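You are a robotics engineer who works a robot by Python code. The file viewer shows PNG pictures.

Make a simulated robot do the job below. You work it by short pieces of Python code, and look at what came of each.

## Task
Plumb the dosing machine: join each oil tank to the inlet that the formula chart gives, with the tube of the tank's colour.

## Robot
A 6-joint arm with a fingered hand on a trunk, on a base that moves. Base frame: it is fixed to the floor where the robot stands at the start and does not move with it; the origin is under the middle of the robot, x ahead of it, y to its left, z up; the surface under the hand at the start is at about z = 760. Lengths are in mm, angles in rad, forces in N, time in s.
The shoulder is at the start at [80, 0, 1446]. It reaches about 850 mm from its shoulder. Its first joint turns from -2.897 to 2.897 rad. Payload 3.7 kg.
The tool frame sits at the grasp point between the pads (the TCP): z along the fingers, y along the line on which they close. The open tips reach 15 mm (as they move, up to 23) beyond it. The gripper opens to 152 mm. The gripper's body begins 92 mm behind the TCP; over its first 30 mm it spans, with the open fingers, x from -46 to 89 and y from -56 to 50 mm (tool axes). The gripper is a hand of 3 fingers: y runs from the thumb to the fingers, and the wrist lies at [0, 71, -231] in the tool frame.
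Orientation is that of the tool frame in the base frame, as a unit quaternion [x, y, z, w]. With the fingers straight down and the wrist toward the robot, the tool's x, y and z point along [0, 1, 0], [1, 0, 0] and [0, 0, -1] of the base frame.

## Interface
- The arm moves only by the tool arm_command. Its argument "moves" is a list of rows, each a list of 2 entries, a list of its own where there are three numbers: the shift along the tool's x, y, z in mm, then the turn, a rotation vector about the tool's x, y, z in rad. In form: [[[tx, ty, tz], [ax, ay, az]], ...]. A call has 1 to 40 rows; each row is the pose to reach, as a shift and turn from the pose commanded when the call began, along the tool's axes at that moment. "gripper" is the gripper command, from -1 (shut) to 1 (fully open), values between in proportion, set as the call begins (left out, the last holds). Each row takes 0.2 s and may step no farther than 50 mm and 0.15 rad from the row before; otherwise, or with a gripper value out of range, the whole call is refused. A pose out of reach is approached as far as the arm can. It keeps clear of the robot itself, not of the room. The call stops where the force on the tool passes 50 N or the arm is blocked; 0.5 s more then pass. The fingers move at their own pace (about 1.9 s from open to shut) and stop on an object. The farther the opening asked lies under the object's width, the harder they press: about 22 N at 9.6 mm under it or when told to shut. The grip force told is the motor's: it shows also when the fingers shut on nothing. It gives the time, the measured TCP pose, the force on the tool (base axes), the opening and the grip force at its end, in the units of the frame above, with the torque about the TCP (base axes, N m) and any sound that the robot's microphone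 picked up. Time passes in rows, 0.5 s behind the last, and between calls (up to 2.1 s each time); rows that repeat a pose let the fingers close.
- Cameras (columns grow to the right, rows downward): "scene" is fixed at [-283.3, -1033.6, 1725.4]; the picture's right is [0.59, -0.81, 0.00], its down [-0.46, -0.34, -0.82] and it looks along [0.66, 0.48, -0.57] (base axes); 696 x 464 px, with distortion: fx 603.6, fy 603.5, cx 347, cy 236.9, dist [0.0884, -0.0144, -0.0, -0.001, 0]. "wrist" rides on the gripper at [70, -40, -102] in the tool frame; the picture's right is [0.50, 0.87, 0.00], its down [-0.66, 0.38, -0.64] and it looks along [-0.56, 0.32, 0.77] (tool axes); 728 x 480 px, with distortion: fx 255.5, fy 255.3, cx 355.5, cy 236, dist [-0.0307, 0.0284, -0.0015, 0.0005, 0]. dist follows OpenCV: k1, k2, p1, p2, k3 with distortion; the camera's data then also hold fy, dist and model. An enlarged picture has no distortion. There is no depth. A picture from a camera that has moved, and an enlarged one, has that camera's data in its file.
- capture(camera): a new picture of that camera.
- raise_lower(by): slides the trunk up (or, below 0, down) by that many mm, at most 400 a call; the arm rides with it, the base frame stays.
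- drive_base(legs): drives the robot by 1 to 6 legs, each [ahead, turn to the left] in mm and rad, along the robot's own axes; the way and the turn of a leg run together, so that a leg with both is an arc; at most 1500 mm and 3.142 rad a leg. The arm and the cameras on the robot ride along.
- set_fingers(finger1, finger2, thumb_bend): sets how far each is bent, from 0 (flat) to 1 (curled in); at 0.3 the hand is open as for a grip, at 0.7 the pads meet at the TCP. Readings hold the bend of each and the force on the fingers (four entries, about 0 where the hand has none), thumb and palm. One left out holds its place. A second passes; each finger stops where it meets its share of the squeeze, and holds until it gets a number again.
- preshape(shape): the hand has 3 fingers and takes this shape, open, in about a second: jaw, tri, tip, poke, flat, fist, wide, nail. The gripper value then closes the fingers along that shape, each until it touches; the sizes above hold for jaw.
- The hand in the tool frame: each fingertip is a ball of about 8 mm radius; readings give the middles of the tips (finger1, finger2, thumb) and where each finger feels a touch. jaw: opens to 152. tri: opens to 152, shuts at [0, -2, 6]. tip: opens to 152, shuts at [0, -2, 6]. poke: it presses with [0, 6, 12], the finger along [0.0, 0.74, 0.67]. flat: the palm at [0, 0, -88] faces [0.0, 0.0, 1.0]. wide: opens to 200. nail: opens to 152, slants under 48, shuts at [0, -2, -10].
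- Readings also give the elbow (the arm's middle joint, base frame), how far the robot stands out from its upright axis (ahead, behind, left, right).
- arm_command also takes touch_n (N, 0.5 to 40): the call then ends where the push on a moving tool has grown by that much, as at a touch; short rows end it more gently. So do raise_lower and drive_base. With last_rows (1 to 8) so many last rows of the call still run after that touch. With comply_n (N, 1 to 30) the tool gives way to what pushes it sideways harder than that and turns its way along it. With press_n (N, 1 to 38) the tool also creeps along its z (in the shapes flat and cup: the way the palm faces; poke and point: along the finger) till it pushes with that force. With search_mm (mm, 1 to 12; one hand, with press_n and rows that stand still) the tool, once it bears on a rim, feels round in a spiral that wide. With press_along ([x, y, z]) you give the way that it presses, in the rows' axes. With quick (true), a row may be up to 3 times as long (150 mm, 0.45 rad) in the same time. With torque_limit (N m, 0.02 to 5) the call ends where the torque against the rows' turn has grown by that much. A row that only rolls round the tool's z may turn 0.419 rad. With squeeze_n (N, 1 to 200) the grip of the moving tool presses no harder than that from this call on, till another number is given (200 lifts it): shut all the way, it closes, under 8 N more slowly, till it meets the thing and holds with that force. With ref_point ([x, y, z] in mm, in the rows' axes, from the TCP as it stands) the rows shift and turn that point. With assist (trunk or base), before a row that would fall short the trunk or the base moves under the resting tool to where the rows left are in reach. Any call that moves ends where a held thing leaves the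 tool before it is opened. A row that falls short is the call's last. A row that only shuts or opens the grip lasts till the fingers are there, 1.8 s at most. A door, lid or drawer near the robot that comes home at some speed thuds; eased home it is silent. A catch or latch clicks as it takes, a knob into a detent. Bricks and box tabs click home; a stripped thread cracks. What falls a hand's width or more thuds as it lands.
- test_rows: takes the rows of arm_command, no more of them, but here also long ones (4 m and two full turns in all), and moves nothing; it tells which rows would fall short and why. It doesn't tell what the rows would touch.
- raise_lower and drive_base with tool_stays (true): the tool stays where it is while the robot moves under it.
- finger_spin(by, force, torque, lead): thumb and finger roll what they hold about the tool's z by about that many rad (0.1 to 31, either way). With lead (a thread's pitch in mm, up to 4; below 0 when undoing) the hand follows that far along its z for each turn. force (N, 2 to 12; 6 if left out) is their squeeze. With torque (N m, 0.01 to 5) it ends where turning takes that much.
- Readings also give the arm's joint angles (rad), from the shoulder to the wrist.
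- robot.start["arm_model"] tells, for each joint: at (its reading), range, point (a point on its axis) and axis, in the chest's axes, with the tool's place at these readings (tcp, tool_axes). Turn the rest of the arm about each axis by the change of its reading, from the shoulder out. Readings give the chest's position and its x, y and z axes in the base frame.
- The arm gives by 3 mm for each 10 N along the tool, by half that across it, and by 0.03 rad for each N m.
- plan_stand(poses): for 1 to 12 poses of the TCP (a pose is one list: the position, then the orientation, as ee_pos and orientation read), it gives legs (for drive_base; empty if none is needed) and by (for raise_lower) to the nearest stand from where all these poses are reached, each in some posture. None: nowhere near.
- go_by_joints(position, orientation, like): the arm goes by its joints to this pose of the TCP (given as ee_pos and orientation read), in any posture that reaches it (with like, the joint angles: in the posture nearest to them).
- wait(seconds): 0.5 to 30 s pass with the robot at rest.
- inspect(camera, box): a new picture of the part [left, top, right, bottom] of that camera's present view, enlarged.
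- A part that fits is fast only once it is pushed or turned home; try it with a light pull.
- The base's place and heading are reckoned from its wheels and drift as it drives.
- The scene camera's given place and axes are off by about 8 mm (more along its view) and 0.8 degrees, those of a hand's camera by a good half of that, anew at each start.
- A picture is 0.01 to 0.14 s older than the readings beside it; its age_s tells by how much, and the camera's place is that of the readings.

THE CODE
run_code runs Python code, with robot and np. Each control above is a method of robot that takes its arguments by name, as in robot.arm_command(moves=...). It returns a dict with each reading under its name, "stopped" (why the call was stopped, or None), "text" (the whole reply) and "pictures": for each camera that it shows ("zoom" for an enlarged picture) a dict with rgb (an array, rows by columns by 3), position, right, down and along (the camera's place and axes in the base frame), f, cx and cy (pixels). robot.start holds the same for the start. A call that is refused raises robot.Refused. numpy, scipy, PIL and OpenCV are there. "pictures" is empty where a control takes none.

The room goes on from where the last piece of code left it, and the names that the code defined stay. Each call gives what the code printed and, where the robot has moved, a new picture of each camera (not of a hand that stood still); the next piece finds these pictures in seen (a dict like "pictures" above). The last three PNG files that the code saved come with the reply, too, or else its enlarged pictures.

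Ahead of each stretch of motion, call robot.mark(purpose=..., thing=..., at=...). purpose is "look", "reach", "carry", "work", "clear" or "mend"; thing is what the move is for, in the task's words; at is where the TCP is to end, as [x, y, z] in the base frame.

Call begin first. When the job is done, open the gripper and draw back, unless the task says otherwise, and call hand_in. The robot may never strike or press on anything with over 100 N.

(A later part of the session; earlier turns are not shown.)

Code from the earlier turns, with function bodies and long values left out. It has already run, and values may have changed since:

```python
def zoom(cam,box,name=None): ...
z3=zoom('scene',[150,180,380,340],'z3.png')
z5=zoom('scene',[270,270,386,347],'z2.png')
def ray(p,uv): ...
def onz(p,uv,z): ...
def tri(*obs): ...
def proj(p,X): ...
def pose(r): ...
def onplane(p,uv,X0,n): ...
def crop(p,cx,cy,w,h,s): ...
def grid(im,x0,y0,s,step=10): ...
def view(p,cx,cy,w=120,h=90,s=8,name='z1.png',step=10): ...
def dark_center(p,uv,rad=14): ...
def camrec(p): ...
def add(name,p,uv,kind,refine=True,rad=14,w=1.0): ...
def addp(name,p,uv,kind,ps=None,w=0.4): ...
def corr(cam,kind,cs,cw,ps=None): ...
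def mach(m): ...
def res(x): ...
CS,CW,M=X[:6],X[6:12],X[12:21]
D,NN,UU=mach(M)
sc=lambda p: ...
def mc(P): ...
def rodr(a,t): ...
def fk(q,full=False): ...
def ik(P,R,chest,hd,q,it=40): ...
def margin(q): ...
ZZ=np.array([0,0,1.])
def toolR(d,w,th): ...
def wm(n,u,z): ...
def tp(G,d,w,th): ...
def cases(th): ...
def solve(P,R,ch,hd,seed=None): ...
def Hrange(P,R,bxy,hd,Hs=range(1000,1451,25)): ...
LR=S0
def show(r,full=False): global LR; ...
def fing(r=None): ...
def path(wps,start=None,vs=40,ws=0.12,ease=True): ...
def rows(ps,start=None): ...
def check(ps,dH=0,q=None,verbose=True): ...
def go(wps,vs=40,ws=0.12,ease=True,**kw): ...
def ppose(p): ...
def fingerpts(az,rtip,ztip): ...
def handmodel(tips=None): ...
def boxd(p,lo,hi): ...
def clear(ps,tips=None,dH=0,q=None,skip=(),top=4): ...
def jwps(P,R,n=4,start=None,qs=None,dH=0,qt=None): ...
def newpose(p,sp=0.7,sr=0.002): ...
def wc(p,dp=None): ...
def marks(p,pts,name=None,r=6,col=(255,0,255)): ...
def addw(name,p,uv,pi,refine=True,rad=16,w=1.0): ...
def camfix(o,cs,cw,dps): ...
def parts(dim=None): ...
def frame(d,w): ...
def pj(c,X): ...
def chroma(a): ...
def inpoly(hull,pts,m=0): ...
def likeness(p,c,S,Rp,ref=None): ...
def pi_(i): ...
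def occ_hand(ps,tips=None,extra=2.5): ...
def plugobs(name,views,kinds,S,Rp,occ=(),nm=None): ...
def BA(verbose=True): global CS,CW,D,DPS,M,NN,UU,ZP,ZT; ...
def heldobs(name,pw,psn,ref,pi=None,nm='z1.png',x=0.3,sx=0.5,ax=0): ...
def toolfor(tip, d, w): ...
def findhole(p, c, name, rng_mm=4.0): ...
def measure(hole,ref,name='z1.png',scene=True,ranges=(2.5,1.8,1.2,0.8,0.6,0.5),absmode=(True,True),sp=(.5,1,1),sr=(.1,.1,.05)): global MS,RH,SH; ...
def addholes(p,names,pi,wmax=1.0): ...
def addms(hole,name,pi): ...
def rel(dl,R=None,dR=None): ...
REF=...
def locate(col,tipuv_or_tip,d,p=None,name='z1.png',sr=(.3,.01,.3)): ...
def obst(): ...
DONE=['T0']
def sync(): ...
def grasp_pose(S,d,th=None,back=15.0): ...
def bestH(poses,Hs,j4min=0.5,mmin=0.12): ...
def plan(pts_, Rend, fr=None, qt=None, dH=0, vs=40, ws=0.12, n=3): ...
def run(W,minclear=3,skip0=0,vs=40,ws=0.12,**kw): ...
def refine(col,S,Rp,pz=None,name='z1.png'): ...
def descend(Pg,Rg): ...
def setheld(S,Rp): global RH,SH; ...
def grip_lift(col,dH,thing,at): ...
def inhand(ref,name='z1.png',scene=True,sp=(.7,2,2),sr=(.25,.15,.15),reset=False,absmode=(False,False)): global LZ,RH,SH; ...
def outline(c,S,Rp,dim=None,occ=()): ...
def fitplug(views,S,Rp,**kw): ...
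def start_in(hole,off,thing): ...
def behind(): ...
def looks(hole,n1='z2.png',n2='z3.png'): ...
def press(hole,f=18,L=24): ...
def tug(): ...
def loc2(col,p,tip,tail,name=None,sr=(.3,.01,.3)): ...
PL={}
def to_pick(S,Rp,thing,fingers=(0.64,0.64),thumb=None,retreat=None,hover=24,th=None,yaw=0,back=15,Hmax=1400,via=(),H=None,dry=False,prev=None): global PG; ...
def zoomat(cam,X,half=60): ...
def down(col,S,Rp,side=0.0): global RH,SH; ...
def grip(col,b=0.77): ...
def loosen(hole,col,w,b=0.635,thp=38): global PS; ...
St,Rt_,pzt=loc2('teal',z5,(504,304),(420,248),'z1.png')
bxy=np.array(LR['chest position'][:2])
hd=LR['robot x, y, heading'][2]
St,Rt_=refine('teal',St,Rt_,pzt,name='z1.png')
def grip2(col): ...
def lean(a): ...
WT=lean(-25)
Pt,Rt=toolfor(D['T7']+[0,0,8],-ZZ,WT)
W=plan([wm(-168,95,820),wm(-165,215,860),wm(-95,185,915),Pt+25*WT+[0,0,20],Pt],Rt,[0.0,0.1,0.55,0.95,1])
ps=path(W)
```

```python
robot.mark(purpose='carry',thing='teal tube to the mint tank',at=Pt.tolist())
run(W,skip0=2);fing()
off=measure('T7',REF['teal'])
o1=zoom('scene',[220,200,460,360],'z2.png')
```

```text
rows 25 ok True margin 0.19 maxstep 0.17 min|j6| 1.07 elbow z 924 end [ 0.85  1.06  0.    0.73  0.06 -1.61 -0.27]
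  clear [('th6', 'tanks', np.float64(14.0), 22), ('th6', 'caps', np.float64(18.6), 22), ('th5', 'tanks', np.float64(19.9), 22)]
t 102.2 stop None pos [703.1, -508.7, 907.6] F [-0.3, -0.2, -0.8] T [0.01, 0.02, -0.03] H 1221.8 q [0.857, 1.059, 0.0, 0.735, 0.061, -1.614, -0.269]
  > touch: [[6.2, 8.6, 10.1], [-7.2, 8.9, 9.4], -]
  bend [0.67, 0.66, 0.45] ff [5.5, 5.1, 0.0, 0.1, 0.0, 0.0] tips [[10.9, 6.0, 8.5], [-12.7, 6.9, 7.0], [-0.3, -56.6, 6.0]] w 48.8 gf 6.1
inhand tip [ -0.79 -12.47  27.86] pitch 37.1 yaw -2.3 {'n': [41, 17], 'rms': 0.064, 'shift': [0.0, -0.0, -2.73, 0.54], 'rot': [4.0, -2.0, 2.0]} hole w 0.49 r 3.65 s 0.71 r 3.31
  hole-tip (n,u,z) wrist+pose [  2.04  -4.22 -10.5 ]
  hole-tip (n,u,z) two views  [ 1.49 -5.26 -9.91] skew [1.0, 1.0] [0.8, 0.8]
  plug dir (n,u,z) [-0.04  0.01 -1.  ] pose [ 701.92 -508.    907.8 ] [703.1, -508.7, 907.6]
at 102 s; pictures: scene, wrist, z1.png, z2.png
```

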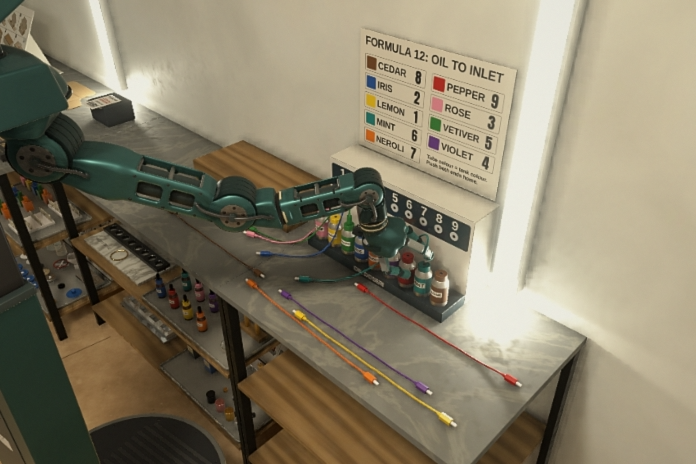

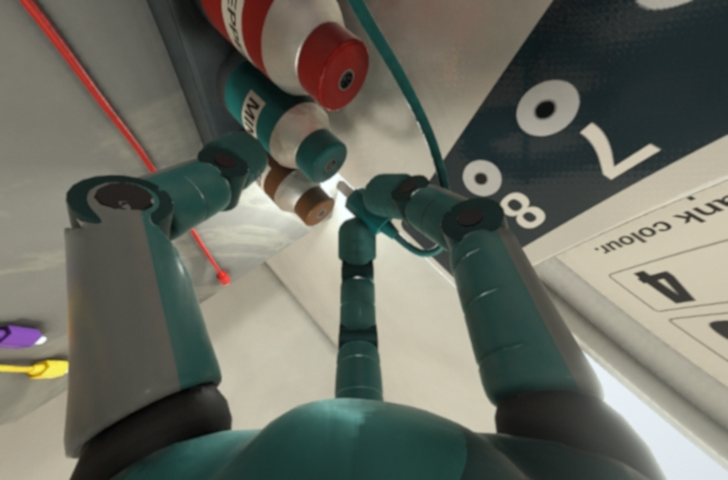

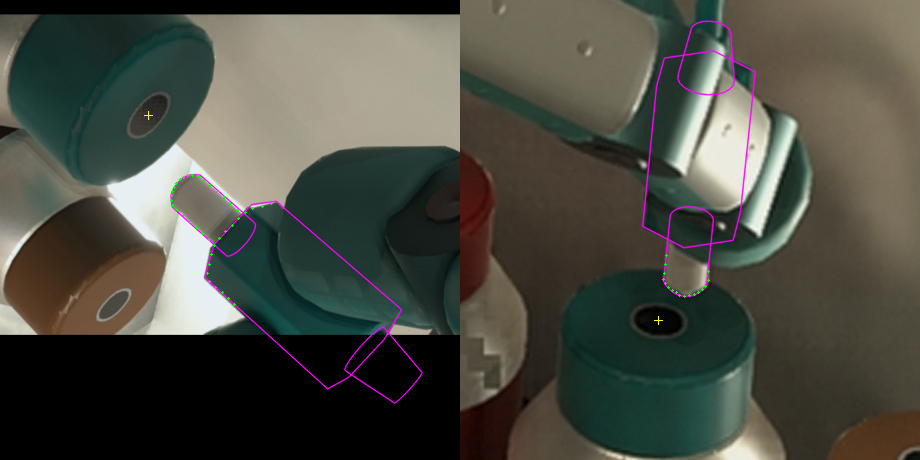

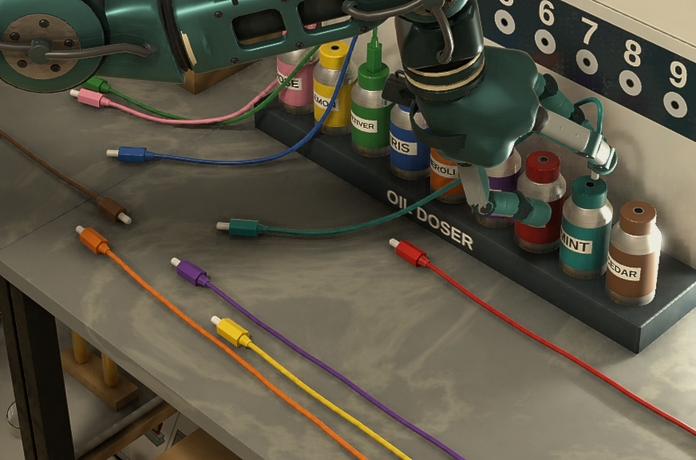

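```python
pi5=newpose(MS['pw'],sp=1.2);addms('T7','H_2',pi5)
g1=zoom('wrist',[280,40,420,230]);g2=zoom('wrist',[440,60,600,220]);addholes(g1,['T6','T8'],pi5);addholes(g2,['I6','I7'],pi5)
f1,f2=start_in('T7',off,'teal tube into the mint tank')
```

```text
t 104.5 stop stopped in row 9: the force on the tool changed by as much as was asked; the commanded pose now lies on the row's line, as far along as the tool got pos [703.9, -503.1, 892.5] F [0.6, 0.2, -0.9] T [-0.02, 0.01, -0.01] H 1221.8 q [0.848, 1.04, 0.0, 0.719, 0.059, -1.581, -0.264]
  > touch: [[5.4, 7.7, 9.7], [-7.5, 8.6, 10.0], -]
  bend [0.67, 0.66, 0.45] ff [5.4, 5.1, 0.1, 0.1, 0.0, 0.1] tips [[10.9, 6.0, 8.5], [-12.6, 7.1, 7.4], [-0.3, -56.6, 6.0]] w 48.8 gf 5.5
moved 4.978456912380807 deep by the arm
at 105 s; pictures: scene, wrist, z1.png, z2.png
```

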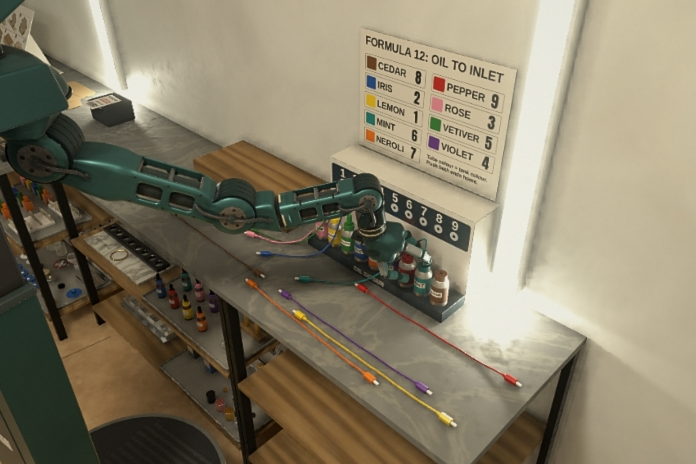

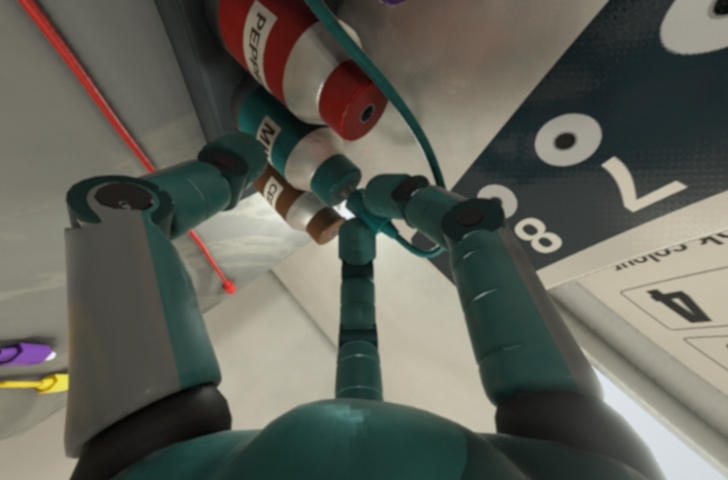

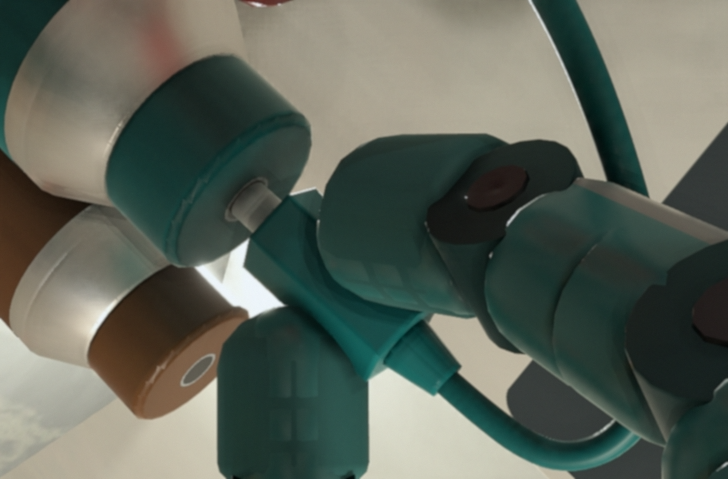

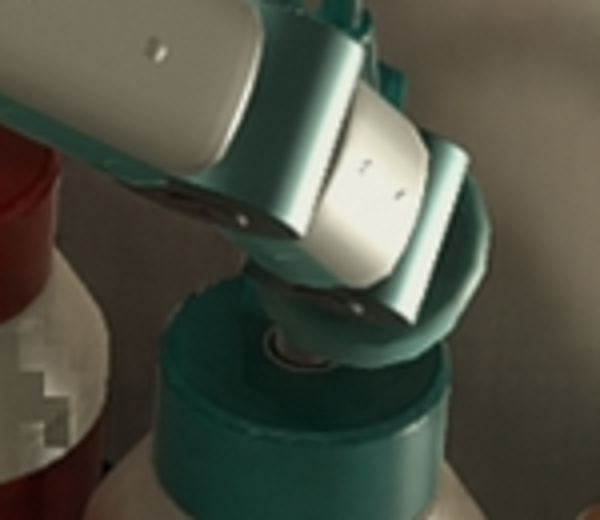

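```python
if loosen('T7','teal',WT):
    behind()
    if max(abs(t[0]) for t in LR['fingertips'][:2])<9.5 and press('T7'): tug();DONE.append('T7')
f3=looks('T7')
```

```text
t 105.6 stop None pos [703.4, -503.9, 893.3] F [0.4, 0.4, 0.4] T [0.0, 0.02, 0.02] H 1221.8 q [0.848, 1.042, 0.0, 0.719, 0.059, -1.58, -0.264]
shoulder-hole [ 0.52 -0.41  4.5 ] moved in hand [-0.45  0.24  1.78] dir [-0.03  0.04 -1.  ] {'n': [41], 'rms': 0.08, 'shift': [0.0, -0.0], 'rot': [-0.8, 1.2, 0.9]}
t 106.4 stop None pos [711.4, -506.7, 909.4] F [-0.1, 0.4, -0.1] T [-0.03, 0.02, -0.04] H 1221.8 q [0.843, 1.068, 0.0, 0.714, 0.056, -1.585, -0.258]
t 107.3 stop None pos [711.4, -506.9, 909.3] F [0.6, -0.3, 1.0] T [-0.01, -0.04, 0.0] H 1221.8 q [0.843, 1.068, 0.0, 0.716, 0.056, -1.583, -0.258]
  > touch: [[5.2, -1.4, 9.9], [-7.2, -1.0, 10.2], -]
  bend [0.72, 0.71, 0.45] ff [5.3, 6.5, 0.1, 0.0, 0.0, 0.0] tips [[6.9, 4.0, 0.8], [-7.8, 5.5, 0.7], [-0.3, -56.6, 6.0]] w 45.9 gf 5.5
t 110.1 stop stopped in row 10: the force on the tool changed by as much as was asked; the commanded pose now lies on the row's line, as far along as the tool got pos [714.2, -510.7, 900.8] F [0.4, 0.4, 4.8] T [-0.04, -0.04, 0.02] H 1220.0 q [0.843, 1.063, 0.0, 0.674, 0.058, -1.506, -0.264]
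  > touch: [[4.7, 0.3, 8.1], [-4.8, 0.0, 7.9], -]
  > heard: snap
went 8.5
t 111.2 stop stopped in row 3: the held thing left the tool; the commanded pose is now the measured one pos [715.1, -510.0, 904.3] F [0.0, 0.5, -2.7] T [0.04, 0.0, 0.01] H 1220.4 q [0.843, 1.07, 0.0, 0.681, 0.058, -1.532, -0.262]
  > touch: [[2.9, -3.8, 6.1], -, -]
at 111 s; pictures: scene, wrist, z1.png, z2.png, z3.png
```

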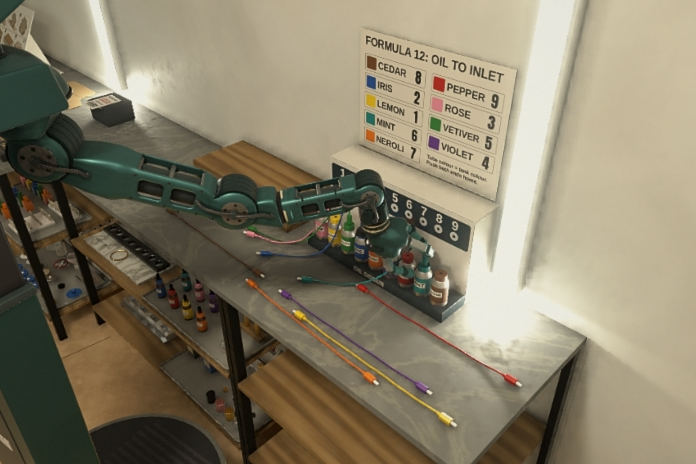

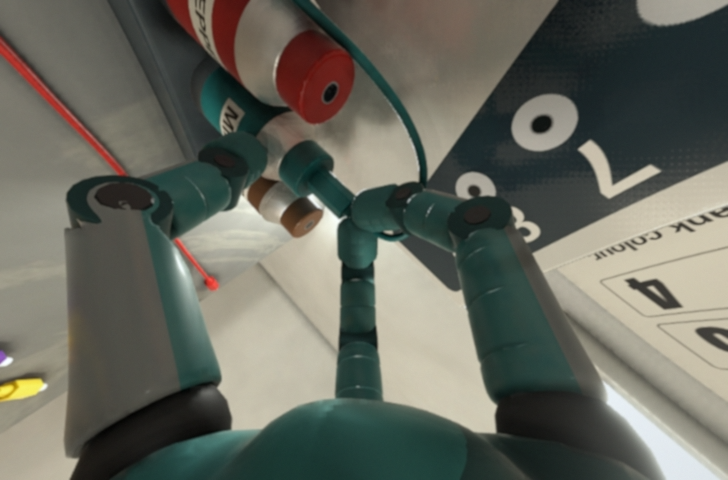

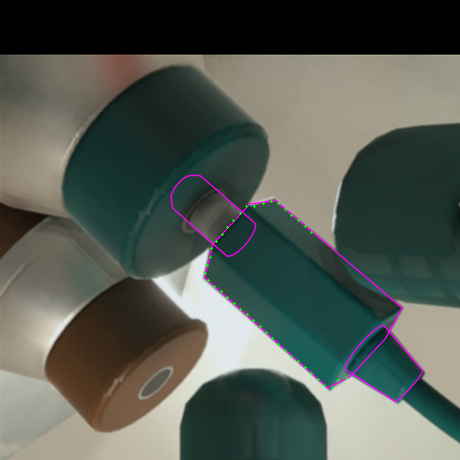

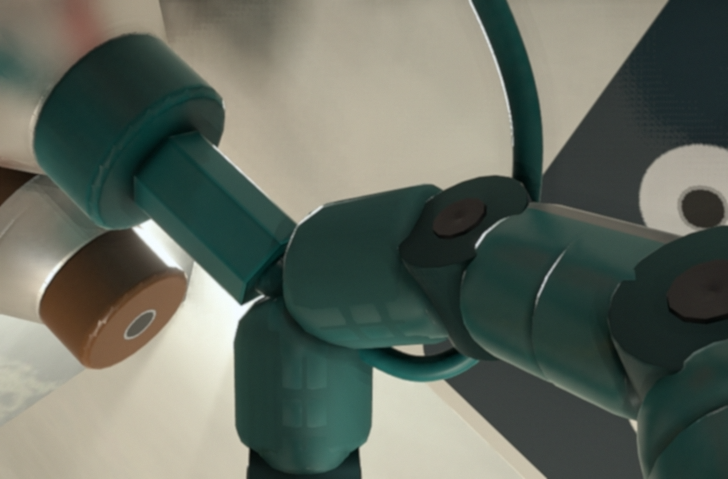

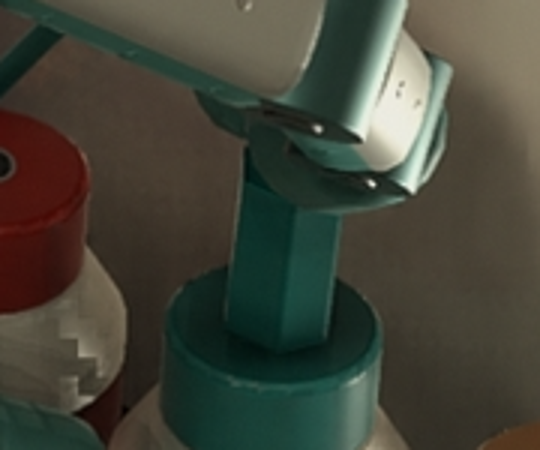

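```python
BA()
PL['brownR']=loc2('brown',z3,(343,278),(305,253),'z1.png')
o1=zoom('scene',[225,225,375,325],'z2.png')
```

```text
CS [ 7.8915  5.3331 -3.1721  0.0059  0.0022  0.0028] 
CW [-4.4131  0.4454 -1.133  -0.009  -0.0027 -0.0003] [0.4904 0.6707 0.9436 0.0016 0.0015 0.0019] 
M [ 735.6233 -369.366   872.8033   -0.1392   48.2007   59.8733   -0.0434   62.9469   44.1789] [0.6245 0.828  0.6772 0.0018 0.1359 0.2234 0.0787 0.2075 0.1257] 
ZP 766.89 0.72 cost 15.8
dps [[1.4, -0.1, -0.1, -0.6, -2.0, 1.4], [0.0, 0.0, -0.2, 1.1, -0.6, -0.7], [-0.7, 0.1, -0.1, 0.0, 0.1, -0.1], [0.4, -0.5, 0.7, -0.5, 0.4, 0.0], [-0.5, 1.3, -0.4, -0.3, 0.1, 0.9], [0.5, -1.6, 0.9, -0.4, 0.1, -1.0]] {'H_pinkR': [0.8, -1.74, 18.24], 'H_1': [1.12, -8.03, 23.16], 'H_2': [-0.53, -8.59, 24.67]}
worst [('P_tL', None, 1.1), ('P_pL', None, 1.0), ('H_2', 5, 0.9), ('T6', None, 0.9), ('P_tR', 0, 0.7), ('P_tealR', None, 0.7)]
brown S [ 558.41 -137.05  766.89] m [-207.74 -205.48  766.89] dir n,u -0.009 1.0 {'n': [80], 'rms': 0.062, 'shift': [-0.0, 0.0], 'rot': [4.9, 0.1, -1.5]}
at 111 s; pictures: z1.png, z2.png
```

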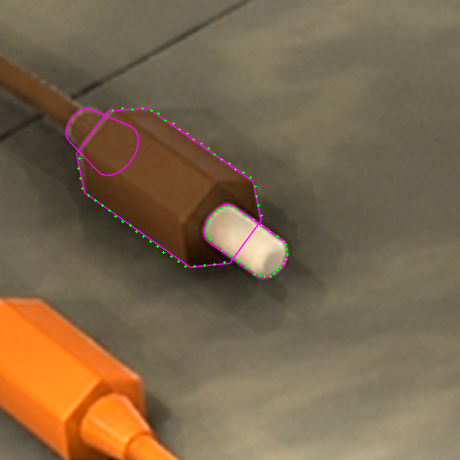

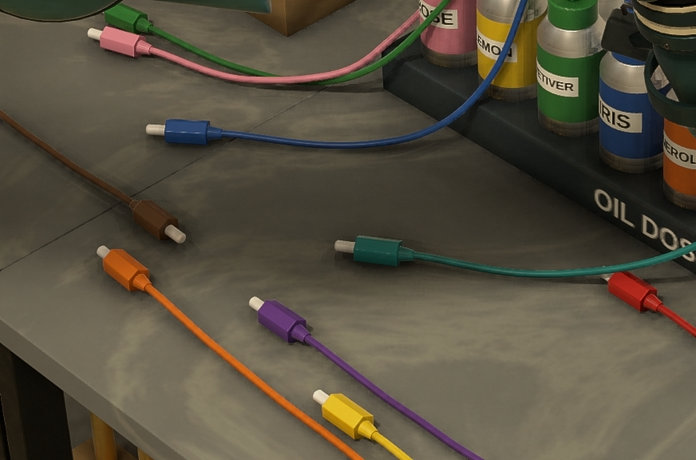

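```python
Sb,Rb,pzb=PL['brownR']
Hc=LR['chest position'][2]
to_pick(Sb,Rb,'brown tube, right plug',fingers=(0.643,0.643),retreat=45*WT+[0,0,14],prev='teal tube at the mint tank',H=Hc,back=16,via=[wm(-175,-60,890)],dry=True)
```

```text
rows 22 ok True margin -0.08 maxstep 0.16 min|j6| 1.61 elbow z 901 end [-0.21  0.28  0.    1.55 -1.48 -1.95 -1.78]
  clear [('f26', 'plugT7', np.float64(31.9), 0), ('f16', 'plugT7', np.float64(32.8), 0), ('f25', 'bench', np.float64(33.4), 19), ('f15', 'bench', np.float64(33.5), 19)]
H 1220.4 dH 0.0 at grasp
  clear [('th6', 'bench', np.float64(43.8), 1), ('th5', 'bench', np.float64(49.4), 1), ('th4', 'bench', np.float64(57.6), 1), ('body', 'bench', np.float64(60.0), 1), ('th3', 'bench', np.float64(69.5), 1)]
at 111 s; pictures: none, as the robot has not moved
```

```python
def to_pick(S,Rp,thing,fingers=(0.64,0.64),thumb=None,retreat=None,hover=24,th=None,yaw=0,back=15,Hmax=1400,via=(),H=None,dry=False,prev=None,fr=None,qt=None,minclear=3):
    global PG
    d=rodr(ZZ,yaw)@Rp[:,0];Pg,Rg=grasp_pose(S-back*Rp[:,0]*[1,1,0]+15*d*[1,1,0],d,th)
    Hc=LR['chest position'][2]
    if H is None: H,qg=bestH([(Pg-[0,0,4],Rg)],[Hc]+sorted(range(1000,Hmax,10),key=lambda h:abs(h-Hc)))
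    dH=H-Hc;Pp=Pg+[0,0,hover-dH];PG=dict(P=Pg,R=Rg,yaw=yaw,back=back,th=th,H=H)
    P,R=sync();pts_=([P+retreat] if retreat is not None else [])+list(via)+[Pp]
    if fr is None and retreat is not None: fr=[0.1]+list(np.linspace(0.1,1,len(pts_))[1:])
    W=plan(pts_,Rg,fr,qt=qt);ps=path(W);ok,q=check(ps);c=clear(ps[2:]);print('H',H,'dH',dH,'at grasp');check([(Pg,Rg)],dH=dH,q=q);clear([(Pg+[0,0,hover],Rg),(Pg,Rg)],dH=dH,q=q,top=5,skip=[(f+str(i),'bench') for f in('f1','f2') for i in range(7)])
    if dry: return
    assert ok and c>minclear
    if retreat is not None: robot.mark(purpose='clear',thing=prev or thing,at=(P+retreat).tolist())
    if fingers: 
        kw=dict(finger1=fingers[0],finger2=fingers[1]);kw.update({} if thumb is None else dict(thumb_bend=thumb));show(robot.set_fingers(**kw))
    robot.mark(purpose='reach',thing=thing,at=Pg.tolist())
    P,R=sync();run(plan(pts_,Rg,fr,qt=qt),skip0=2,minclear=minclear)
    if abs(dH)>4: show(robot.raise_lower(by=round(dH)))
    fing()
for yaw,fr in((0.14,[0.1,0.62,1]),(0.14,[0.1,0.5,1]),(0.18,[0.1,0.7,1])):
    to_pick(Sb,Rb,'',retreat=45*WT+[0,0,14],H=Hc,back=16,via=[wm(-150,-40,870)],yaw=yaw,th=np.radians(37),fr=fr,dry=True)
```

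```text
rows 22 ok True margin 0.08 maxstep 0.17 min|j6| 1.61 elbow z 893 end [-0.21  0.2   0.    1.71 -1.42 -1.84 -1.86]
  clear [('f26', 'plugT7', np.float64(32.2), 0), ('f16', 'plugT7', np.float64(33.3), 0), ('f25', 'bench', np.float64(33.9), 19), ('f15', 'bench', np.float64(34.0), 19)]
H 1220.4 dH 0.0 at grasp
rows 1 ok True margin 0.18 maxstep 0.09 min|j6| 1.83 elbow z 892 end [-0.21  0.19  0.    1.63 -1.4  -1.83 -1.77]
  clear [('th6', 'bench', np.float64(41.2), 1), ('th5', 'bench', np.float64(47.0), 1), ('th4', 'bench', np.float64(55.4), 1), ('body', 'bench', np.float64(63.8), 1), ('th3', 'bench', np.float64(67.9), 1)]
rows 22 ok True margin 0.03 maxstep 0.17 min|j6| 1.61 elbow z 892 end [-0.21  0.2   0.    1.71 -1.42 -1.84 -1.86]
  clear [('f26', 'plugT7', np.float64(32.4), 0), ('f16', 'plugT7', np.float64(33.5), 0), ('f25', 'bench', np.float64(33.9), 19), ('f15', 'bench', np.float64(34.0), 19)]
H 1220.4 dH 0.0 at grasp
rows 1 ok True margin 0.18 maxstep 0.09 min|j6| 1.83 elbow z 892 end [-0.21  0.19  0.    1.63 -1.4  -1.83 -1.77]
  clear [('th6', 'bench', np.float64(41.2), 1), ('th5', 'bench', np.float64(47.0), 1), ('th4', 'bench', np.float64(55.4), 1), ('body', 'bench', np.float64(63.8), 1), ('th3', 'bench', np.float64(67.9), 1)]
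rows 23 ok True margin 0.12 maxstep 0.17 min|j6| 1.61 elbow z 891 end [-0.21  0.18  0.    1.74 -1.41 -1.81 -1.88]
  clear [('f26', 'plugT7', np.float64(31.4), 0), ('f16', 'plugT7', np.float64(32.4), 0), ('f25', 'bench', np.float64(33.9), 20), ('f15', 'bench', np.float64(34.0), 20)]
H 1220.4 dH 0.0 at grasp
rows 1 ok True margin 0.21 maxstep 0.09 min|j6| 1.79 elbow z 890 end [-0.21  0.17  0.    1.66 -1.39 -1.79 -1.79]
  clear [('th6', 'bench', np.float64(41.2), 1), ('th5', 'bench', np.float64(47.0), 1), ('th4', 'bench', np.float64(55.4), 1), ('body', 'bench', np.float64(63.8), 1), ('th3', 'bench', np.float64(67.9), 1)]
at 111 s; pictures: none, as the robot has not moved
```

```python
to_pick(Sb,Rb,'brown tube, right plug',fingers=(0.64,0.64),retreat=45*WT+[0,0,14],prev='teal tube at the mint tank',H=Hc,back=16,via=[wm(-150,-40,870)],yaw=0.14,th=np.radians(37),fr=[0.1,0.7,1])
Sb,Rb=refine('brown',Sb,Rb,pzb,name='z1.png')
down('brown',Sb,Rb)
```

```text
rows 23 ok True margin 0.11 maxstep 0.17 min|j6| 1.61 elbow z 893 end [-0.21  0.2   0.    1.71 -1.42 -1.84 -1.86]
  clear [('f26', 'plugT7', np.float64(31.3), 0), ('f16', 'plugT7', np.float64(32.2), 0), ('f25', 'bench', np.float64(33.9), 20), ('f15', 'bench', np.float64(34.0), 20)]
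H 1220.4 dH 0.0 at grasp
rows 1 ok True margin 0.18 maxstep 0.09 min|j6| 1.83 elbow z 892 end [-0.21  0.19  0.    1.63 -1.4  -1.83 -1.77]
  clear [('th6', 'bench', np.float64(41.2), 1), ('th5', 'bench', np.float64(47.0), 1), ('th4', 'bench', np.float64(55.4), 1), ('body', 'bench', np.float64(63.8), 1), ('th3', 'bench', np.float64(67.9), 1)]
t 112.3 stop None pos [713.8, -510.7, 904.1] F [-0.7, 0.1, 0.0] T [-0.01, -0.01, -0.01] H 1220.4 q [0.843, 1.068, 0.0, 0.684, 0.058, -1.536, -0.262]
rows 23 ok True margin 0.11 maxstep 0.17 min|j6| 1.61 elbow z 893 end [-0.21  0.2   0.    1.71 -1.42 -1.84 -1.86]
  clear [('f26', 'bench', np.float64(25.4), 20), ('f26', 'plugT7', np.float64(25.4), 0), ('f16', 'bench', np.float64(26.0), 20)]
t 117.5 stop None pos [559.9, -122.9, 803.7] F [-0.3, 0.1, 0.5] T [0.01, -0.03, -0.02] H 1220.4 q [-0.202, 0.192, 0.0, 1.714, -1.417, -1.838, -1.859]
  bend [0.64, 0.64, 0.45] ff [0.1, 0.0, 0.0, 0.0, 0.0, 0.0] tips [[17.2, 9.9, 6.3], [-16.8, 9.4, 6.0], [-0.3, -56.6, 6.0]] w 53.2 gf 0.1
refined by [-0.03 -0.95 -0.04] {'n': [57], 'rms': 0.06, 'shift': [-0.0, 0.0], 'rot': [-1.5, -0.1, -0.6]}
rows 9 ok True margin 0.17 maxstep 0.03 min|j6| 1.83 elbow z 892 end [-0.2   0.19  0.    1.61 -1.39 -1.83 -1.75]
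t 119.7 stop stopped in row 9: the force on the tool changed by as much as was asked; the commanded pose now lies on the row's line, as far along as the tool got pos [561.1, -123.3, 781.2] F [0.9, 0.2, 3.0] T [-0.03, -0.02, -0.02] H 1220.9 q [-0.197, 0.187, 0.0, 1.634, -1.395, -1.827, -1.77]
  > touch: [[13.9, 14.4, 15.9], [-13.2, 13.7, 16.5], -]
  z over plan 0.9 [0.8, 1.7, 0.0, 0.1, 0.0, 0.0]
between fingers: mid [-0.21  8.43 12.24] dir [ 0.15 -0.8   0.58] {'n': [62], 'rms': 0.059, 'shift': [-0.0, 0.0], 'rot': [-2.8, -0.8, -0.6]}
at 120 s; pictures: scene, wrist, z1.png, z2.png
```

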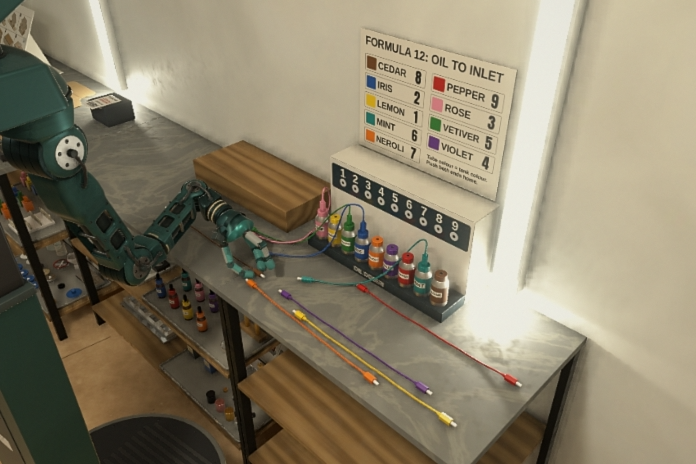

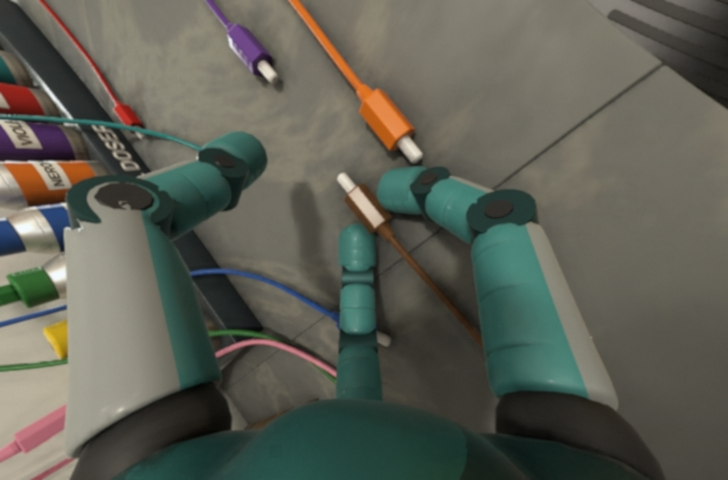

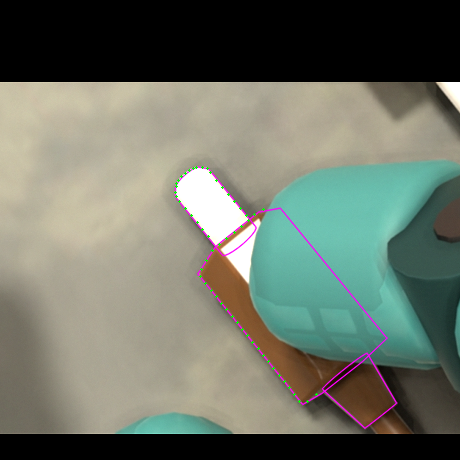

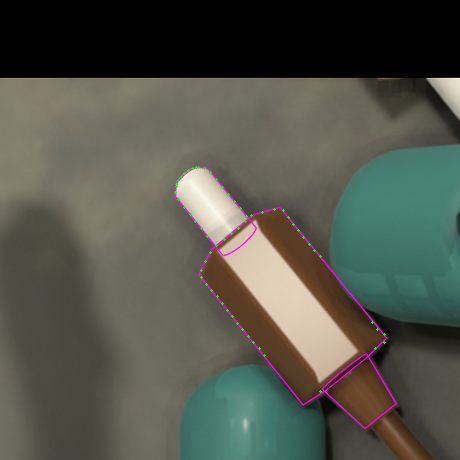

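```python
grip2('brown')
PL['tealL']=loc2('teal',o1,(337,246),(413,256),'z1.png')
PL['blueL']=loc2('blue',o1,(149,129),(222,134))
PL['violetL']=loc2('violet',o1,(252,301),(310,339))
PL['redL']=loc2('red',z5,(505,86),(580,134))
```

```text
t 120.8 stop None pos [561.4, -123.4, 781.6] F [-0.2, 1.0, 4.0] T [0.04, 0.02, 0.02] H 1220.9 q [-0.197, 0.188, 0.0, 1.634, -1.395, -1.827, -1.772]
  > touch: [[9.6, 10.4, 14.0], [-8.4, 10.7, 12.9], -]
  bend [0.65, 0.66, 0.45] ff [3.7, 3.1, 0.0, 0.0, 0.0, 0.0] tips [[13.4, 7.7, 8.3], [-12.6, 8.4, 8.5], [-0.3, -56.6, 6.0]] w 50.8 gf 3.8
t 121.7 stop None pos [561.5, -123.8, 780.8] F [1.8, 1.1, 1.9] T [0.06, -0.03, -0.01] H 1220.9 q [-0.195, 0.188, 0.0, 1.632, -1.393, -1.827, -1.77]
  > touch: [[7.6, 7.6, 10.5], [-6.7, 8.9, 8.9], -]
  bend [0.67, 0.67, 0.45] ff [8.3, 8.1, 0.0, 0.1, 0.1, 0.1] tips [[11.7, 6.9, 6.5], [-12.6, 7.1, 6.1], [-0.3, -56.6, 6.0]] w 49.5 gf 7.9
inhand mid [ 0.82  7.2  12.64] tip [  4.1  -14.52  28.34] pitch 35.9 yaw 7.0 {'n': [48, 54], 'rms': 0.059, 'shift': [0.0, 0.0, 1.51, 0.32], 'rot': [1.3, -0.2, 1.9]}
teal S [ 606.69 -231.54  766.89] m [-146.81 -118.6   766.89] dir n,u -0.525 -0.851 {'n': [78], 'rms': 0.073, 'shift': [0.0, 0.0], 'rot': [3.8, -0.1, -0.7]}
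blue S [625.25 -72.36 766.89] m [-150.53 -278.81  766.89] dir n,u -0.613 -0.79 {'n': [11], 'rms': 0.036, 'shift': [0.0, 0.0], 'rot': [-0.1, -0.0, 0.4]}
violet S [ 538.17 -226.87  766.89] m [-215.32 -113.71  766.89] dir n,u -0.002 -1.0 {'n': [70], 'rms': 0.068, 'shift': [0.0, -0.0], 'rot': [9.6, -0.1, -1.2]}
red S [ 667.86 -361.86  766.89] m [-68.15   1.97 766.89] dir n,u 0.016 -1.0 {'n': [54], 'rms': 0.054, 'shift': [-0.0, 0.0], 'rot': [-2.3, 0.0, 0.4]}
at 122 s; pictures: scene, wrist, z3.png, z1.png
```

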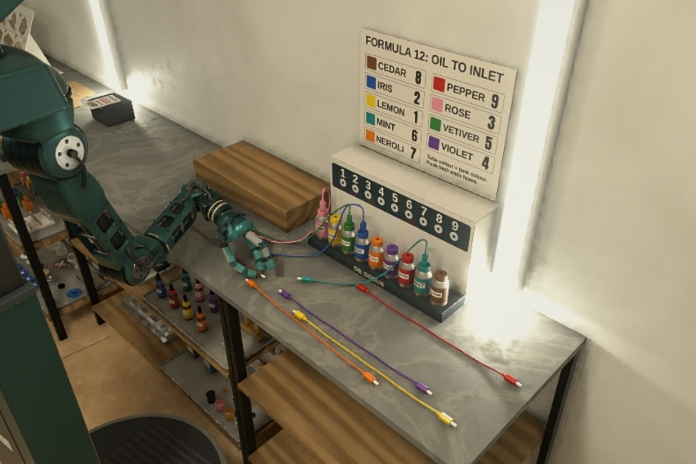

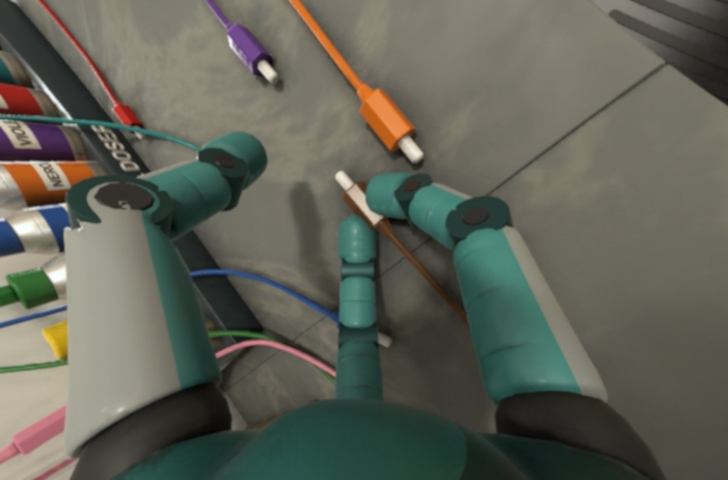

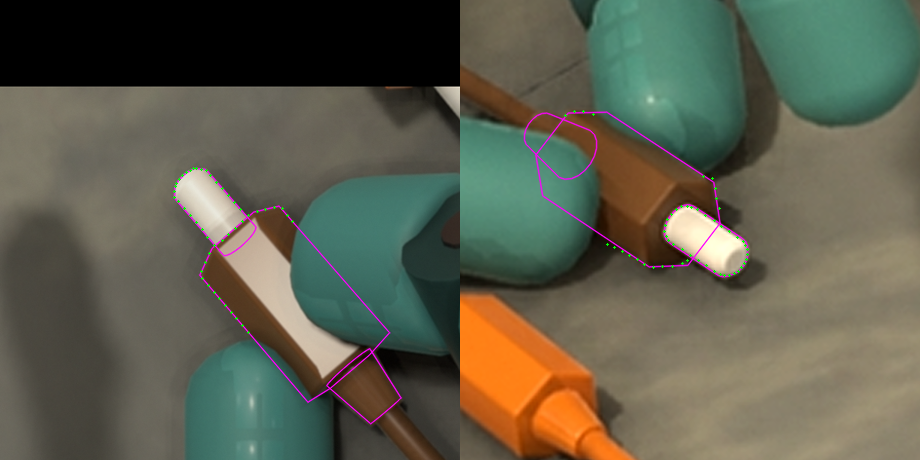

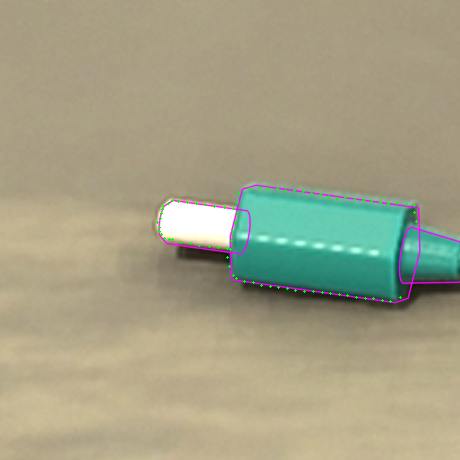

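```python
P,R=pose(LR)
Ph=wm(-180,235,855);Rh=toolR(UU*np.cos(0.2)+NN*np.sin(0.2)-0.25*ZZ,ZZ,np.radians(37))
W=plan([wm(-197,-185,825),wm(-183,0,845),Ph],Rh,[0.05,0.45,1]);ps=path(W);ok,q=check(ps);clear(ps[2:])
bx,by,h0=LR['robot x, y, heading'];ch=np.array(LR['chest position']);print(mc(ch),h0)
tgt=wm(-648,5,0)[:2];dv=tgt-ch[:2];h1=np.arctan2(dv[1],dv[0]);Ld=np.linalg.norm(dv);h2=M[3];print(h1,Ld,h2)
seq=[(ch[:2],h) for h in np.linspace(h0,h1,8)]+[(ch[:2]+dv*s,h1) for s in np.linspace(0,1,5)]+[(tgt,h) for h in np.linspace(h1,h2,8)]
for b,h in seq:
    q,ok2=ik(Ph,Rh,np.r_[b,ch[2]],h,q);print(ok2,round(margin(q),2),q)
```

```text
rows 14 ok True margin 0.19 maxstep 0.14 min|j6| 0.94 elbow z 894 end [ 0.94  0.76  0.    1.09 -0.63 -0.94 -2.45]
  clear [('f26', 'bench', np.float64(54.7), 0), ('f25', 'bench', np.float64(55.6), 0), ('f16', 'bench', np.float64(55.9), 0), ('f15', 'bench', np.float64(57.7), 0)]
[-651.1  -283.76 1220.9 ] -0.003
-1.699280290181821 288.77188544201715 -0.13922399144418302
True 0.55 [ 0.94  0.76  0.    1.09 -0.63 -0.94 -2.45]
True 0.54 [ 0.68  0.71  0.    1.19 -0.63 -0.99 -2.46]
True 0.54 [ 0.4   0.68  0.    1.26 -0.65 -1.04 -2.46]
True 0.56 [ 0.12  0.66  0.    1.29 -0.67 -1.07 -2.44]
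True 0.6 [-0.16  0.67  0.    1.29 -0.7  -1.09 -2.4 ]
True 0.64 [-0.44  0.68  0.    1.25 -0.74 -1.1  -2.36]
True 0.69 [-0.71  0.72  0.    1.18 -0.77 -1.1  -2.31]
True 0.75 [-0.98  0.77  0.    1.08 -0.81 -1.07 -2.25]
True 0.75 [-0.98  0.77  0.    1.08 -0.81 -1.07 -2.25]
True 0.74 [-1.11  0.65  0.    1.32 -0.84 -1.24 -2.26]
True 0.62 [-1.25  0.56  0.    1.48 -0.91 -1.39 -2.24]
True 0.48 [-1.4   0.51  0.    1.58 -0.99 -1.52 -2.19]
True 0.35 [-1.56  0.49  0.    1.61 -1.07 -1.65 -2.13]
True 0.35 [-1.56  0.49  0.    1.61 -1.07 -1.65 -2.13]
True 0.34 [-1.34  0.45  0.    1.69 -1.07 -1.67 -2.16]
True 0.34 [-1.1   0.4   0.    1.77 -1.06 -1.67 -2.2 ]
True 0.34 [-0.85  0.37  0.    1.83 -1.05 -1.67 -2.23]
True 0.36 [-0.59  0.34  0.    1.88 -1.03 -1.65 -2.26]
True 0.38 [-0.33  0.32  0.    1.91 -1.01 -1.63 -2.29]
True 0.41 [-0.06  0.31  0.    1.93 -0.98 -1.6  -2.31]
True 0.44 [ 0.21  0.31  0.    1.92 -0.95 -1.57 -2.33]
at 122 s; pictures: none, as the robot has not moved
```

```python
Ph=wm(-180,295,855)
W=plan([wm(-197,-185,825),wm(-183,20,845),Ph],Rh,[0.05,0.45,1]);ps=path(W);ok,q=check(ps)
mm=9
for b,h in seq:
    q,ok2=ik(Ph,Rh,np.r_[b,ch[2]],h,q);ok&=ok2;mm=min(mm,margin(q))
print(ok,mm);assert ok and mm>0.3
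robot.mark(purpose='carry',thing='brown tube to the cedar tank',at=toolfor(D['T8']+[0,0,8],-ZZ,-NN)[0].tolist())
run(W,skip0=2);fing()
o1=zoom('scene',[220,200,460,360],'z1.png')
```

```text
rows 15 ok True margin 0.19 maxstep 0.21 min|j6| 0.70 elbow z 894 end [ 1.02  0.99  0.    0.63 -0.71 -0.7  -2.33]
True 0.4464388686176515
rows 15 ok True margin 0.19 maxstep 0.21 min|j6| 0.70 elbow z 894 end [ 1.02  0.99  0.    0.63 -0.71 -0.7  -2.33]
  clear [('f26', 'bench', np.float64(54.7), 0), ('f25', 'bench', np.float64(55.4), 0), ('f16', 'bench', np.float64(56.1), 0)]
t 125.2 stop None pos [510.9, -636.6, 858.2] F [-0.2, 0.0, 0.7] T [0.03, -0.01, 0.0] H 1220.9 q [1.025, 0.956, 0.0, 0.705, -0.681, -0.731, -2.367]
  > touch: [[7.5, 8.3, 9.6], [-7.0, 8.4, 8.6], -]
  bend [0.67, 0.67, 0.45] ff [6.4, 6.3, 0.0, 0.0, 0.1, 0.1] tips [[11.7, 6.9, 6.5], [-10.9, 6.9, 6.2], [-0.3, -56.6, 6.0]] w 49.2 gf 6.0
at 125 s; pictures: scene, wrist, z1.png
```

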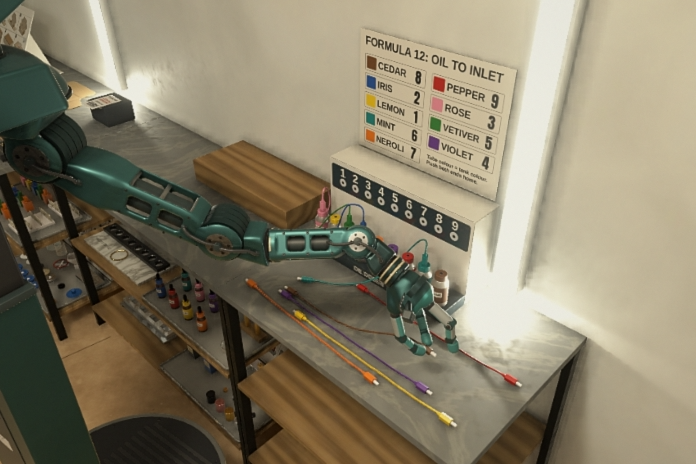

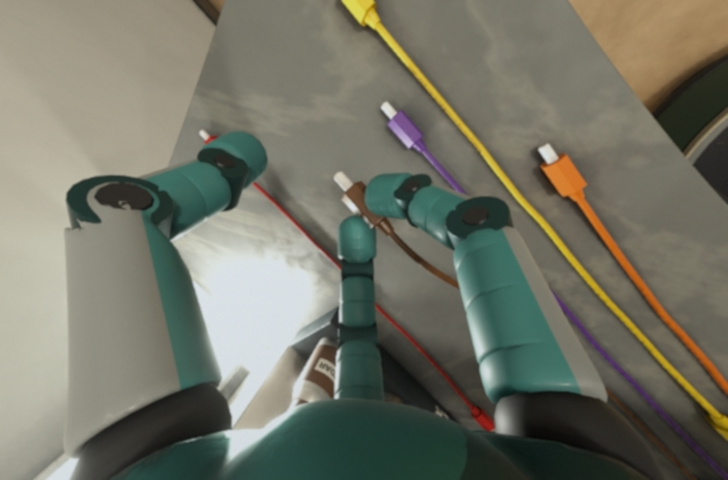

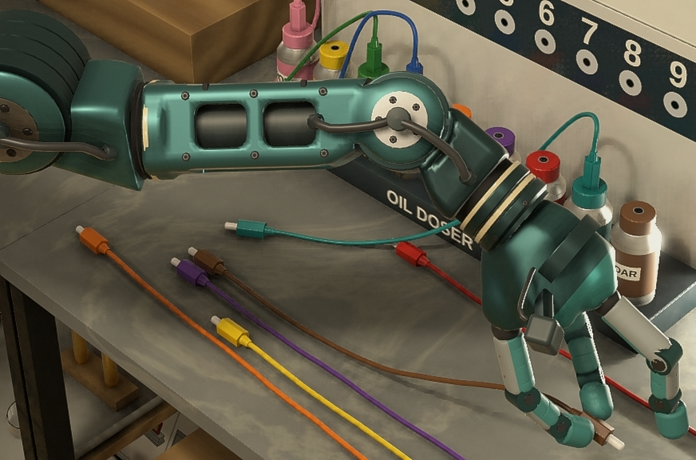

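```python
a2=zoom('wrist',[560,0,728,220],'z1.png');Wc=wc(seen['wrist'])
for uv in [(650,108),(690,70),(727,55),(690,148),(727,113),(570,0),(727,0)]: print(uv,[mc(onz(Wc,uv,z)).round() for z in(0,150,280)])
a3=zoom('scene',[0,330,400,464],'z2.png')
```

```text
(650, 108) [array([-551.,  -55.,    0.]), array([-505.,    0.,  150.]), array([-464.,   48.,  280.])]
(690, 70) [array([-624.,  -25.,    0.]), array([-566.,   26.,  150.]), array([-516.,   70.,  280.])]
(727, 55) [array([-665.,  -40.,   -0.]), array([-601.,   13.,  150.]), array([-545.,   59.,  280.])]
(690, 148) [array([-560., -205.,    0.]), array([-512., -126.,  150.]), array([-471.,  -58.,  280.])]
(727, 113) [array([-627., -165.,    0.]), array([-568.,  -92.,  150.]), array([-518.,  -29.,  280.])]
(570, 0) [array([-549.,  291.,    0.]), array([-503.,  293.,  150.]), array([-463.,  295.,  280.])]
(727, 0) [array([-694.,   63.,    0.]), array([-625.,  100.,  150.]), array([-566.,  133.,  280.])]
at 125 s; pictures: z1.png, z2.png
```

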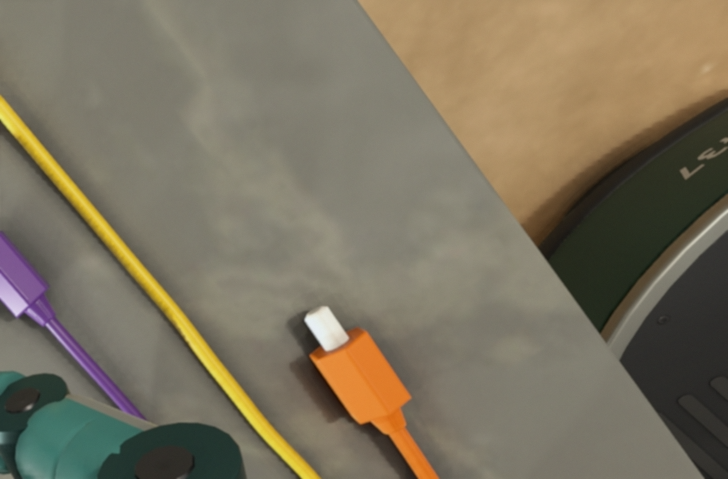

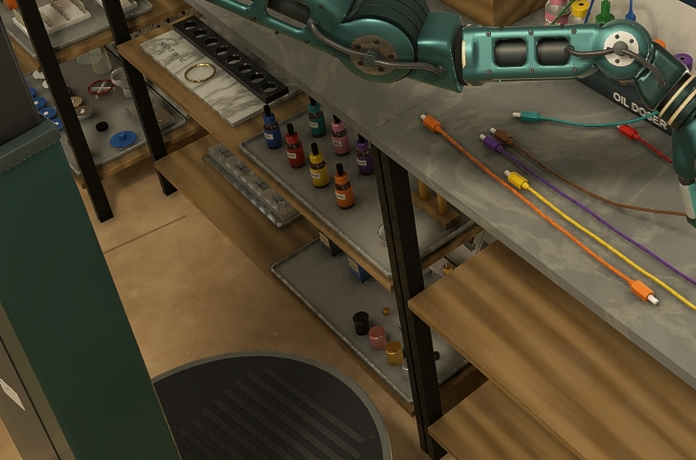

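```python
Pb4,Rb4=sync()
show(robot.drive_base(legs=[[0,round(h1-h0,3)],[round(Ld),0],[0,round(h2-h1,3)]],tool_stays=True),True)
```

```text
t 158.0 stop None pos [513.0, -637.8, 858.0] F [-0.4, -0.7, 0.2] T [-0.01, 0.03, 0.0] H 1221.3 q [0.363, 0.349, 0.0, 1.869, -0.869, -1.464, -2.395]
clock: 158.0
ee_pos: [513.0, -637.8, 858.0]
orientation: [-0.029, 0.979, -0.203, 0.005]
wrist_force: [-0.4, -0.7, 0.2]
torque: [-0.01, 0.03, 0.0]
width: 48.8
gripper_force: 5.5
shape: fingers
bend: [0.67, 0.67, 0.45]
finger forces: [5.8, 5.7, 0.0, 0.0, 0.1, 0.1]
fingertips: [[11.1, 7.8, 7.0], [-11.3, 5.9, 7.2], [-0.3, -56.6, 6.0]]
touch: [[6.1, 8.3, 9.1], [-5.5, 7.8, 9.2], -]
joint angles: [0.363, 0.349, 0.0, 1.869, -0.869, -1.464, -2.395]
elbow: [302.0, -369.7, 913.1]
trunk travel left (down, up): [-581.0, 259.0]
robot x, y, heading: [93.4, -289.6, -0.133]
stands out: [511.0, 268.0, 304.0, 353.0]
chest position: [92.4, -288.7, 1221.3]
chest axes: [[0.9908, -0.1353, 0.0], [0.1353, 0.9908, 0.0001], [0.0, -0.0001, 1.0]]
at 158 s; pictures: scene, wrist
```

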